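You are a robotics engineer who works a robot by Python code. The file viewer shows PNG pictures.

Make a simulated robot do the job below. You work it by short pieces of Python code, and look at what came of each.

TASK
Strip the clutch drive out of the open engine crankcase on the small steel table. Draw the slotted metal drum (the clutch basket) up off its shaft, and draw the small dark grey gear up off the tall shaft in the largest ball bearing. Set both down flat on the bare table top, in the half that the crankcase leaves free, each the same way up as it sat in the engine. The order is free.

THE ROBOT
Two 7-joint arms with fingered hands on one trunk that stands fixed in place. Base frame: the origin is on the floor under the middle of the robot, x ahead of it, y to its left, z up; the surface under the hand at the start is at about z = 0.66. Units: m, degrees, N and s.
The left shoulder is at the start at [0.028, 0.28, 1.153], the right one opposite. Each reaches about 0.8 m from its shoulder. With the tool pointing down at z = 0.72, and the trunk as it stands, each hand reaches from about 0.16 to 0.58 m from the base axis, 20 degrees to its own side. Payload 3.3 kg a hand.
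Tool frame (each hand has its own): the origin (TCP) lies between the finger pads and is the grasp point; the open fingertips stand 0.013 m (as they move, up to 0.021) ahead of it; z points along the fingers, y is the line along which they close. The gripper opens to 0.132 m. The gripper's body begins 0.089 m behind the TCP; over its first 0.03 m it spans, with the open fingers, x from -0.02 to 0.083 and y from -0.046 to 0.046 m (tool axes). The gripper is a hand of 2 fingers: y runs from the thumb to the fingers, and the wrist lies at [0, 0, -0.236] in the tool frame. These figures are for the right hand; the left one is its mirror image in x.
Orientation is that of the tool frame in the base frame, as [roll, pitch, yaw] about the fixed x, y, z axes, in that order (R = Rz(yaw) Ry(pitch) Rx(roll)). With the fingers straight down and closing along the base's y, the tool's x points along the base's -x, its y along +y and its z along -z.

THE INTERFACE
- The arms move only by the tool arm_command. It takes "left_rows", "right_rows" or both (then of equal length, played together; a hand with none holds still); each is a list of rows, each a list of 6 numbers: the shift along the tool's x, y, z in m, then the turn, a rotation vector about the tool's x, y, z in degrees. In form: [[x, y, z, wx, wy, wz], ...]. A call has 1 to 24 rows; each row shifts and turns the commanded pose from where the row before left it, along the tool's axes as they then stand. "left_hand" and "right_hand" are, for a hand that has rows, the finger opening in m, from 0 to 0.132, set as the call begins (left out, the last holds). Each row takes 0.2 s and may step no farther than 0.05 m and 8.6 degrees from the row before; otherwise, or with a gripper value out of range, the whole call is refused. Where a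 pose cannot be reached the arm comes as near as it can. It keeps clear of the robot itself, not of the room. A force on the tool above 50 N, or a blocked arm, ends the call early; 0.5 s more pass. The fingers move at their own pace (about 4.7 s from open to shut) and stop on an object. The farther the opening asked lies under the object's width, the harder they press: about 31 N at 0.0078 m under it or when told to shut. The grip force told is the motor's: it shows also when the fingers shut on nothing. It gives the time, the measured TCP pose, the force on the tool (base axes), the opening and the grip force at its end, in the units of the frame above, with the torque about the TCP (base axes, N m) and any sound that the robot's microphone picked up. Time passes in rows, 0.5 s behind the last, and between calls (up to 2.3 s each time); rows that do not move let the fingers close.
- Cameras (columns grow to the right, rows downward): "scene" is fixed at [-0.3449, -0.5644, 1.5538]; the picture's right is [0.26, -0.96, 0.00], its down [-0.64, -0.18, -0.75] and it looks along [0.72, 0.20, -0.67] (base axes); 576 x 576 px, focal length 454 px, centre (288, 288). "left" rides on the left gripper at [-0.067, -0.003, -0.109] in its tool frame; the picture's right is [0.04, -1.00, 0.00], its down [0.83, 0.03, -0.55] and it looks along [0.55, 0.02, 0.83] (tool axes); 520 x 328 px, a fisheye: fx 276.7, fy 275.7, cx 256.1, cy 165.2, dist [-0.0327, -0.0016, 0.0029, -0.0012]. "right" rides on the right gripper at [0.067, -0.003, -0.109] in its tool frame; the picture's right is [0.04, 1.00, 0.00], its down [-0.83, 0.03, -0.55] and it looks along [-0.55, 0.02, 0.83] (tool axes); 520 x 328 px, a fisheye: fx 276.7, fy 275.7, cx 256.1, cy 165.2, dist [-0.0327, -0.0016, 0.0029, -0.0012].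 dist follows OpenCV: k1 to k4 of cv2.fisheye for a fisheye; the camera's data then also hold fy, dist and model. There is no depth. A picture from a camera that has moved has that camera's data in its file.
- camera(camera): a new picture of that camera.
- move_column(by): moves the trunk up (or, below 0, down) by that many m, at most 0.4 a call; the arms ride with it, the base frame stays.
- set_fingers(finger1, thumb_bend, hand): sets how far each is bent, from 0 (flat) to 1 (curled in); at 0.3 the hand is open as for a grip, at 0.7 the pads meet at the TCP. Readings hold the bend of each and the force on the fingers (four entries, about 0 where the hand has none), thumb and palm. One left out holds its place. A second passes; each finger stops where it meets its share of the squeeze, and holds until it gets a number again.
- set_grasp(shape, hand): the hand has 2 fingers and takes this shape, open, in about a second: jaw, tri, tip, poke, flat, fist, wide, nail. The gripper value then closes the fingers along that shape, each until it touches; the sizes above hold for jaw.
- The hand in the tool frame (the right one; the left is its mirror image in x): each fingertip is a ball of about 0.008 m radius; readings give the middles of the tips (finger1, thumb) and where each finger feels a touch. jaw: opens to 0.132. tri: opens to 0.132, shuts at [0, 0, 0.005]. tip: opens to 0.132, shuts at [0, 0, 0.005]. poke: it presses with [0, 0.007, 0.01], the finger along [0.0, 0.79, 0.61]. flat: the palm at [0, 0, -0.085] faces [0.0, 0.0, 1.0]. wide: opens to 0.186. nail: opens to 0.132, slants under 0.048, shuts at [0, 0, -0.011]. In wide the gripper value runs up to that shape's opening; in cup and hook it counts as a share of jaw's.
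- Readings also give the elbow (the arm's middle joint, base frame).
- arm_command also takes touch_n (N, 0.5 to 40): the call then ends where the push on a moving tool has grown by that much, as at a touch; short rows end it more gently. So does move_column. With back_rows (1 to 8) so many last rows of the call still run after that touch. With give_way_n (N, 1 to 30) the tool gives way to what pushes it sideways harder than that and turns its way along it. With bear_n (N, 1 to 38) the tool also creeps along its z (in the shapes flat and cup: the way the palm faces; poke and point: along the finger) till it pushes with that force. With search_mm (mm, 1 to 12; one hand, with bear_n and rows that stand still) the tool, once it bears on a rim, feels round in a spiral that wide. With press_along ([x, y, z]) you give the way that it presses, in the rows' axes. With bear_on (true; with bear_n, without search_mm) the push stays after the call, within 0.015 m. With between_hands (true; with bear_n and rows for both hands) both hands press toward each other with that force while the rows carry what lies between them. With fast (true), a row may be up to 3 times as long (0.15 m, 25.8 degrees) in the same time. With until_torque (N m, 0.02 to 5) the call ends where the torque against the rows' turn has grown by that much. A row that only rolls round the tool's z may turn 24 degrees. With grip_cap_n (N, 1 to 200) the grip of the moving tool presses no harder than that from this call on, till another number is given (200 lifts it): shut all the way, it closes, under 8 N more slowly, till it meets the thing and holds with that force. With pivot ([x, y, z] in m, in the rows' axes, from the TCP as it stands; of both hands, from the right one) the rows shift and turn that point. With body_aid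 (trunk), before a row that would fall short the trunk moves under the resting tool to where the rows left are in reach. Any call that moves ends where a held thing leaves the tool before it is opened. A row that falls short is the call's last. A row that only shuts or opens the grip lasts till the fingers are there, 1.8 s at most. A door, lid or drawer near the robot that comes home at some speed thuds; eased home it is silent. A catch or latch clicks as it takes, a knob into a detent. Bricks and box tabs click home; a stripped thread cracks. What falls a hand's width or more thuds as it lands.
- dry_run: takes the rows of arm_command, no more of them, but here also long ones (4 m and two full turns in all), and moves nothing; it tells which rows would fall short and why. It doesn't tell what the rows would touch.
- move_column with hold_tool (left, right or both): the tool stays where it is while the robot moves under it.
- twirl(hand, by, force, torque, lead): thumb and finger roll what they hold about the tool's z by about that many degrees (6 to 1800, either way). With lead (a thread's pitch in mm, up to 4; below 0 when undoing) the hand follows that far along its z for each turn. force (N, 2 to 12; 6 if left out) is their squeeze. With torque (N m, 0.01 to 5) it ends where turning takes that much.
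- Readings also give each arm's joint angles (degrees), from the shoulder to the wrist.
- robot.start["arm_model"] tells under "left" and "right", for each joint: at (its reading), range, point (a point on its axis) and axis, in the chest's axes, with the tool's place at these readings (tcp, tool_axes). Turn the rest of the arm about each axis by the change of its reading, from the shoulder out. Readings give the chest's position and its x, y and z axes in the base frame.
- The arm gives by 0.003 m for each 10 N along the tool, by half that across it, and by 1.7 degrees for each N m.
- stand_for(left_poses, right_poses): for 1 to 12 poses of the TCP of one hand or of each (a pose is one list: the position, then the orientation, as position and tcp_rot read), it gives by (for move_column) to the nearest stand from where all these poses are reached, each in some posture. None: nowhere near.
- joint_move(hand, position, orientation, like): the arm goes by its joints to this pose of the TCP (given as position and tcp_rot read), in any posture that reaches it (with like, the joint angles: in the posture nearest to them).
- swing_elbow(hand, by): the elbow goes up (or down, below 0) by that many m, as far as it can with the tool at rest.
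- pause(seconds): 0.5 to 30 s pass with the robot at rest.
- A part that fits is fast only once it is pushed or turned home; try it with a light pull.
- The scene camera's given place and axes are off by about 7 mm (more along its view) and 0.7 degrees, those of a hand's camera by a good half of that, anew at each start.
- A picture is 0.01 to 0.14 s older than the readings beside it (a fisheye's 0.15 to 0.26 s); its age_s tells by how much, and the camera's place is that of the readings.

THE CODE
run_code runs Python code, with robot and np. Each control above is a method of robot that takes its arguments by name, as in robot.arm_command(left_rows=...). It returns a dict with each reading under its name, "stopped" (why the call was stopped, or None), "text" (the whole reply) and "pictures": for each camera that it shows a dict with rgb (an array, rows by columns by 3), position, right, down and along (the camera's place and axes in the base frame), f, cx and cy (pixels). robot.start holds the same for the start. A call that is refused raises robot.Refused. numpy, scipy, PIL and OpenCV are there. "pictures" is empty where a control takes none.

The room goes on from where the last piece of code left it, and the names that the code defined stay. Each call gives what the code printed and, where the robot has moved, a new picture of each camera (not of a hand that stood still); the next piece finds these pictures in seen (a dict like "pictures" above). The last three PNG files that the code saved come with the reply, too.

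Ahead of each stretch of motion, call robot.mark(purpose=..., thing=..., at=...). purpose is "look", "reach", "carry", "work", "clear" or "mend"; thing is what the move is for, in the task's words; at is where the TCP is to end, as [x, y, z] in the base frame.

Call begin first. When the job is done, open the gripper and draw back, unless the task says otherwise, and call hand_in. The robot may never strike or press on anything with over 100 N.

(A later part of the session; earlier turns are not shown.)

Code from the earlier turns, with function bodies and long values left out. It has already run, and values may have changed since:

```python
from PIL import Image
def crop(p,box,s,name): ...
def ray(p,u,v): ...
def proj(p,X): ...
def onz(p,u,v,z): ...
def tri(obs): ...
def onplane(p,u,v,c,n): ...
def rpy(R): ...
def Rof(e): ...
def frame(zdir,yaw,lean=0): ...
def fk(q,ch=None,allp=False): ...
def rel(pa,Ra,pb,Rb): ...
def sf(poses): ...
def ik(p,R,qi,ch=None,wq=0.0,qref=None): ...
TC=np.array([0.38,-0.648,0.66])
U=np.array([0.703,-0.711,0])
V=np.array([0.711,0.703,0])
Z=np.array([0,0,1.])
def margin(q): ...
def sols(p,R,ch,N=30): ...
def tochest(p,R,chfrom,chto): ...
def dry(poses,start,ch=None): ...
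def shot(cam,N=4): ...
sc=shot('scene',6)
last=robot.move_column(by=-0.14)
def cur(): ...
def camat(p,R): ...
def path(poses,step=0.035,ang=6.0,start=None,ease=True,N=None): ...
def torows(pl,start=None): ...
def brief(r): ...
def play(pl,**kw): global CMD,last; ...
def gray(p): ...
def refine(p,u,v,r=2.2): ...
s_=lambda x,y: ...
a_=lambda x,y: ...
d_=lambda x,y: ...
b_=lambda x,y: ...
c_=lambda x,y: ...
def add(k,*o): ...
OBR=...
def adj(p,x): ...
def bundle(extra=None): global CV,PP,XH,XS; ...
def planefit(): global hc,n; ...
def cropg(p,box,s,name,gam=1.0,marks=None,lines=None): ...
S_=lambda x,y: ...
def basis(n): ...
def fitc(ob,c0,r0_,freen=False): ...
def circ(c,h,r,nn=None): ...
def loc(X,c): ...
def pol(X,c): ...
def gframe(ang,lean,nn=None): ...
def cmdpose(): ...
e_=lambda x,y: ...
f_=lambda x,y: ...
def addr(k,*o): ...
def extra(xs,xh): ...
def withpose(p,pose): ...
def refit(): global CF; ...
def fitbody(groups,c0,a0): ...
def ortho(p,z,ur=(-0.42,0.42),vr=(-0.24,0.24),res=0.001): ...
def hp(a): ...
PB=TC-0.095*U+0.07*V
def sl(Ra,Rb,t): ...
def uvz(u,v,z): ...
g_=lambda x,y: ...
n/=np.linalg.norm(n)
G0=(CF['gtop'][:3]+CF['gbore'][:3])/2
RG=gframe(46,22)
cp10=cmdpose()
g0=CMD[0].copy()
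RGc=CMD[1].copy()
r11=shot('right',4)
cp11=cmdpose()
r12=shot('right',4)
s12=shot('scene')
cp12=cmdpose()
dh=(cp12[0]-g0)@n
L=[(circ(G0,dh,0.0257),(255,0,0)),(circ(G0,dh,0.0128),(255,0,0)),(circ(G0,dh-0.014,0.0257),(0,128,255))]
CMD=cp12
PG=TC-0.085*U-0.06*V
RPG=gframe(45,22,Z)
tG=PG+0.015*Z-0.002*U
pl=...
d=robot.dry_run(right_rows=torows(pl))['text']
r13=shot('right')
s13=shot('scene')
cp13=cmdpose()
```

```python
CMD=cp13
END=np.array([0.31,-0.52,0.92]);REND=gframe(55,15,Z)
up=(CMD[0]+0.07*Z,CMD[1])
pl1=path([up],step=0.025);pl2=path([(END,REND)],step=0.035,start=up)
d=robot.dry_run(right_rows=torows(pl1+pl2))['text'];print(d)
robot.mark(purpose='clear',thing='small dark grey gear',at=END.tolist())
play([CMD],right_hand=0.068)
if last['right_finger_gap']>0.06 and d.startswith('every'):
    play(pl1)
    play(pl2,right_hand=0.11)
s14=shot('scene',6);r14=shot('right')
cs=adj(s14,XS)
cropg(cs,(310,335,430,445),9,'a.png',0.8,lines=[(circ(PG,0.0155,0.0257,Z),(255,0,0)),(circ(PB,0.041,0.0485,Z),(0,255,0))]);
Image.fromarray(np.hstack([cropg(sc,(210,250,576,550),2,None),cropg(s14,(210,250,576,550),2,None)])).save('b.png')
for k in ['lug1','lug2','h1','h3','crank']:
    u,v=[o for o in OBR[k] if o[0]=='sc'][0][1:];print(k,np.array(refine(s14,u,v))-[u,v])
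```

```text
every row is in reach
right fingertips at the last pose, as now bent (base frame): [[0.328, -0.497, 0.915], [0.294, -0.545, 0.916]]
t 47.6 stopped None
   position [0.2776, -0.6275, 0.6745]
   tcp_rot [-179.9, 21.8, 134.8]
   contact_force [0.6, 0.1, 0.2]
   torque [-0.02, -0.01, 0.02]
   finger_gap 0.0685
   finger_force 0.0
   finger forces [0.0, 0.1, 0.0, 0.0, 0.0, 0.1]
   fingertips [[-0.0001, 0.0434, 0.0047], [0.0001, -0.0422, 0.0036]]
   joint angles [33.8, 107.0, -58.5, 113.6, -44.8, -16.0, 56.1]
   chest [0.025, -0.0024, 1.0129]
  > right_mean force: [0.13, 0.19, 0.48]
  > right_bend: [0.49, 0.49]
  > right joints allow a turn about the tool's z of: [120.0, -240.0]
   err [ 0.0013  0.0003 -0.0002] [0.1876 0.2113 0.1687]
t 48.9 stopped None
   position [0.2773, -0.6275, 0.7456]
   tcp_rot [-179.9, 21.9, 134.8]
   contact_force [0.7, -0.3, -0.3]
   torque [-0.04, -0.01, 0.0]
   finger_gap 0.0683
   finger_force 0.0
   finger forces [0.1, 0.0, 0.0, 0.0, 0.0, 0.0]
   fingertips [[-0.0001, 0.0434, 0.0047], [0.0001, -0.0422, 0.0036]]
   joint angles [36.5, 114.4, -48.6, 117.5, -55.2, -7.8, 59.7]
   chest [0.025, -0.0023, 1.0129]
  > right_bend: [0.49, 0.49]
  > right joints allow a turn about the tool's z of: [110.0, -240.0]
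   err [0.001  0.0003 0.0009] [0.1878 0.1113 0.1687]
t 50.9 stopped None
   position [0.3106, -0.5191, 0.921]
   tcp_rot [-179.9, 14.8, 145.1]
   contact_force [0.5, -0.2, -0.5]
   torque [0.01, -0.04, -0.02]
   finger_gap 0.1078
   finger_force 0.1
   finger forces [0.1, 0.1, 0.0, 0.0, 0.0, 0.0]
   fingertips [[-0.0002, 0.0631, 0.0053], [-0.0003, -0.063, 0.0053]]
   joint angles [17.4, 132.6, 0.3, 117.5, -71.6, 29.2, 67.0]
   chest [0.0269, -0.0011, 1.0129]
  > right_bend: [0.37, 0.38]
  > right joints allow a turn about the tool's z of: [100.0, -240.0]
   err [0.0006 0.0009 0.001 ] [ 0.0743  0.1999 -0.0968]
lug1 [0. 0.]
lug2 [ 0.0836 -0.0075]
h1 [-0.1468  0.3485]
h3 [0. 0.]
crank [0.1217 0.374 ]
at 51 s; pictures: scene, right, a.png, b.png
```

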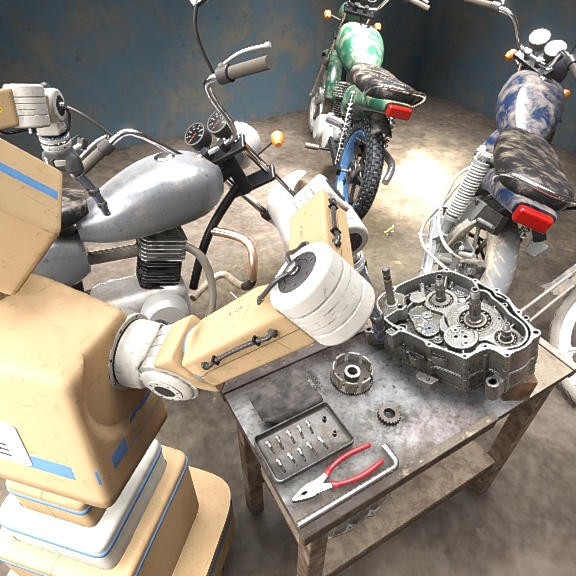

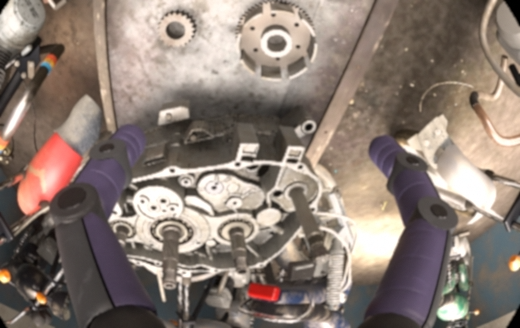

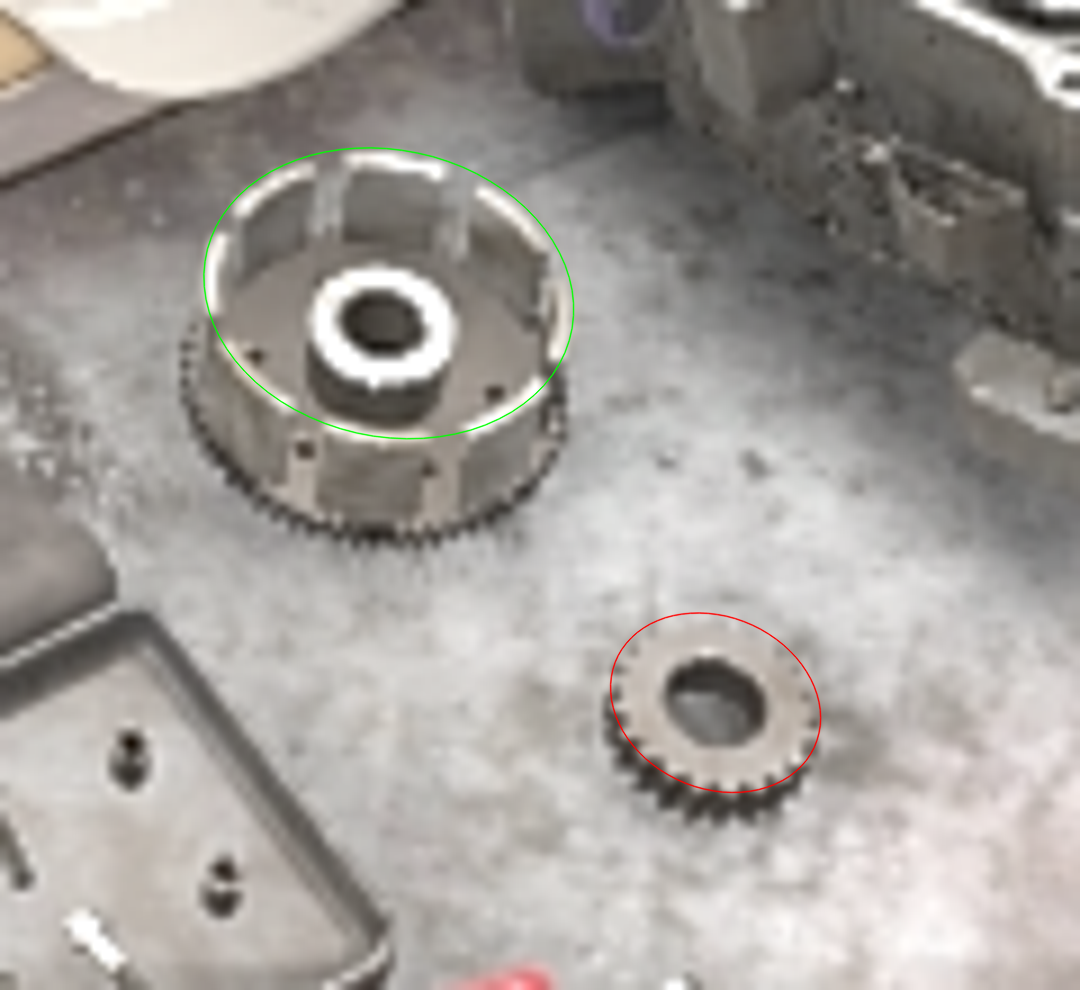

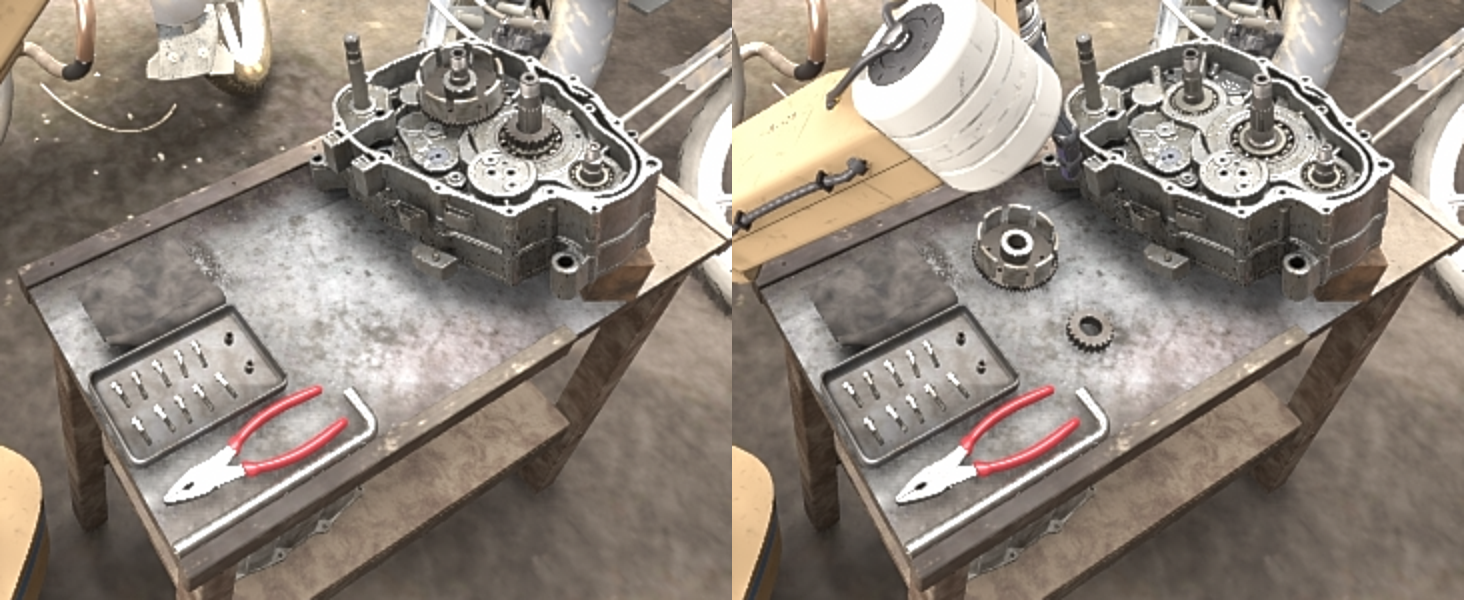

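Request:
hand_in()

```text
Handed in.
```

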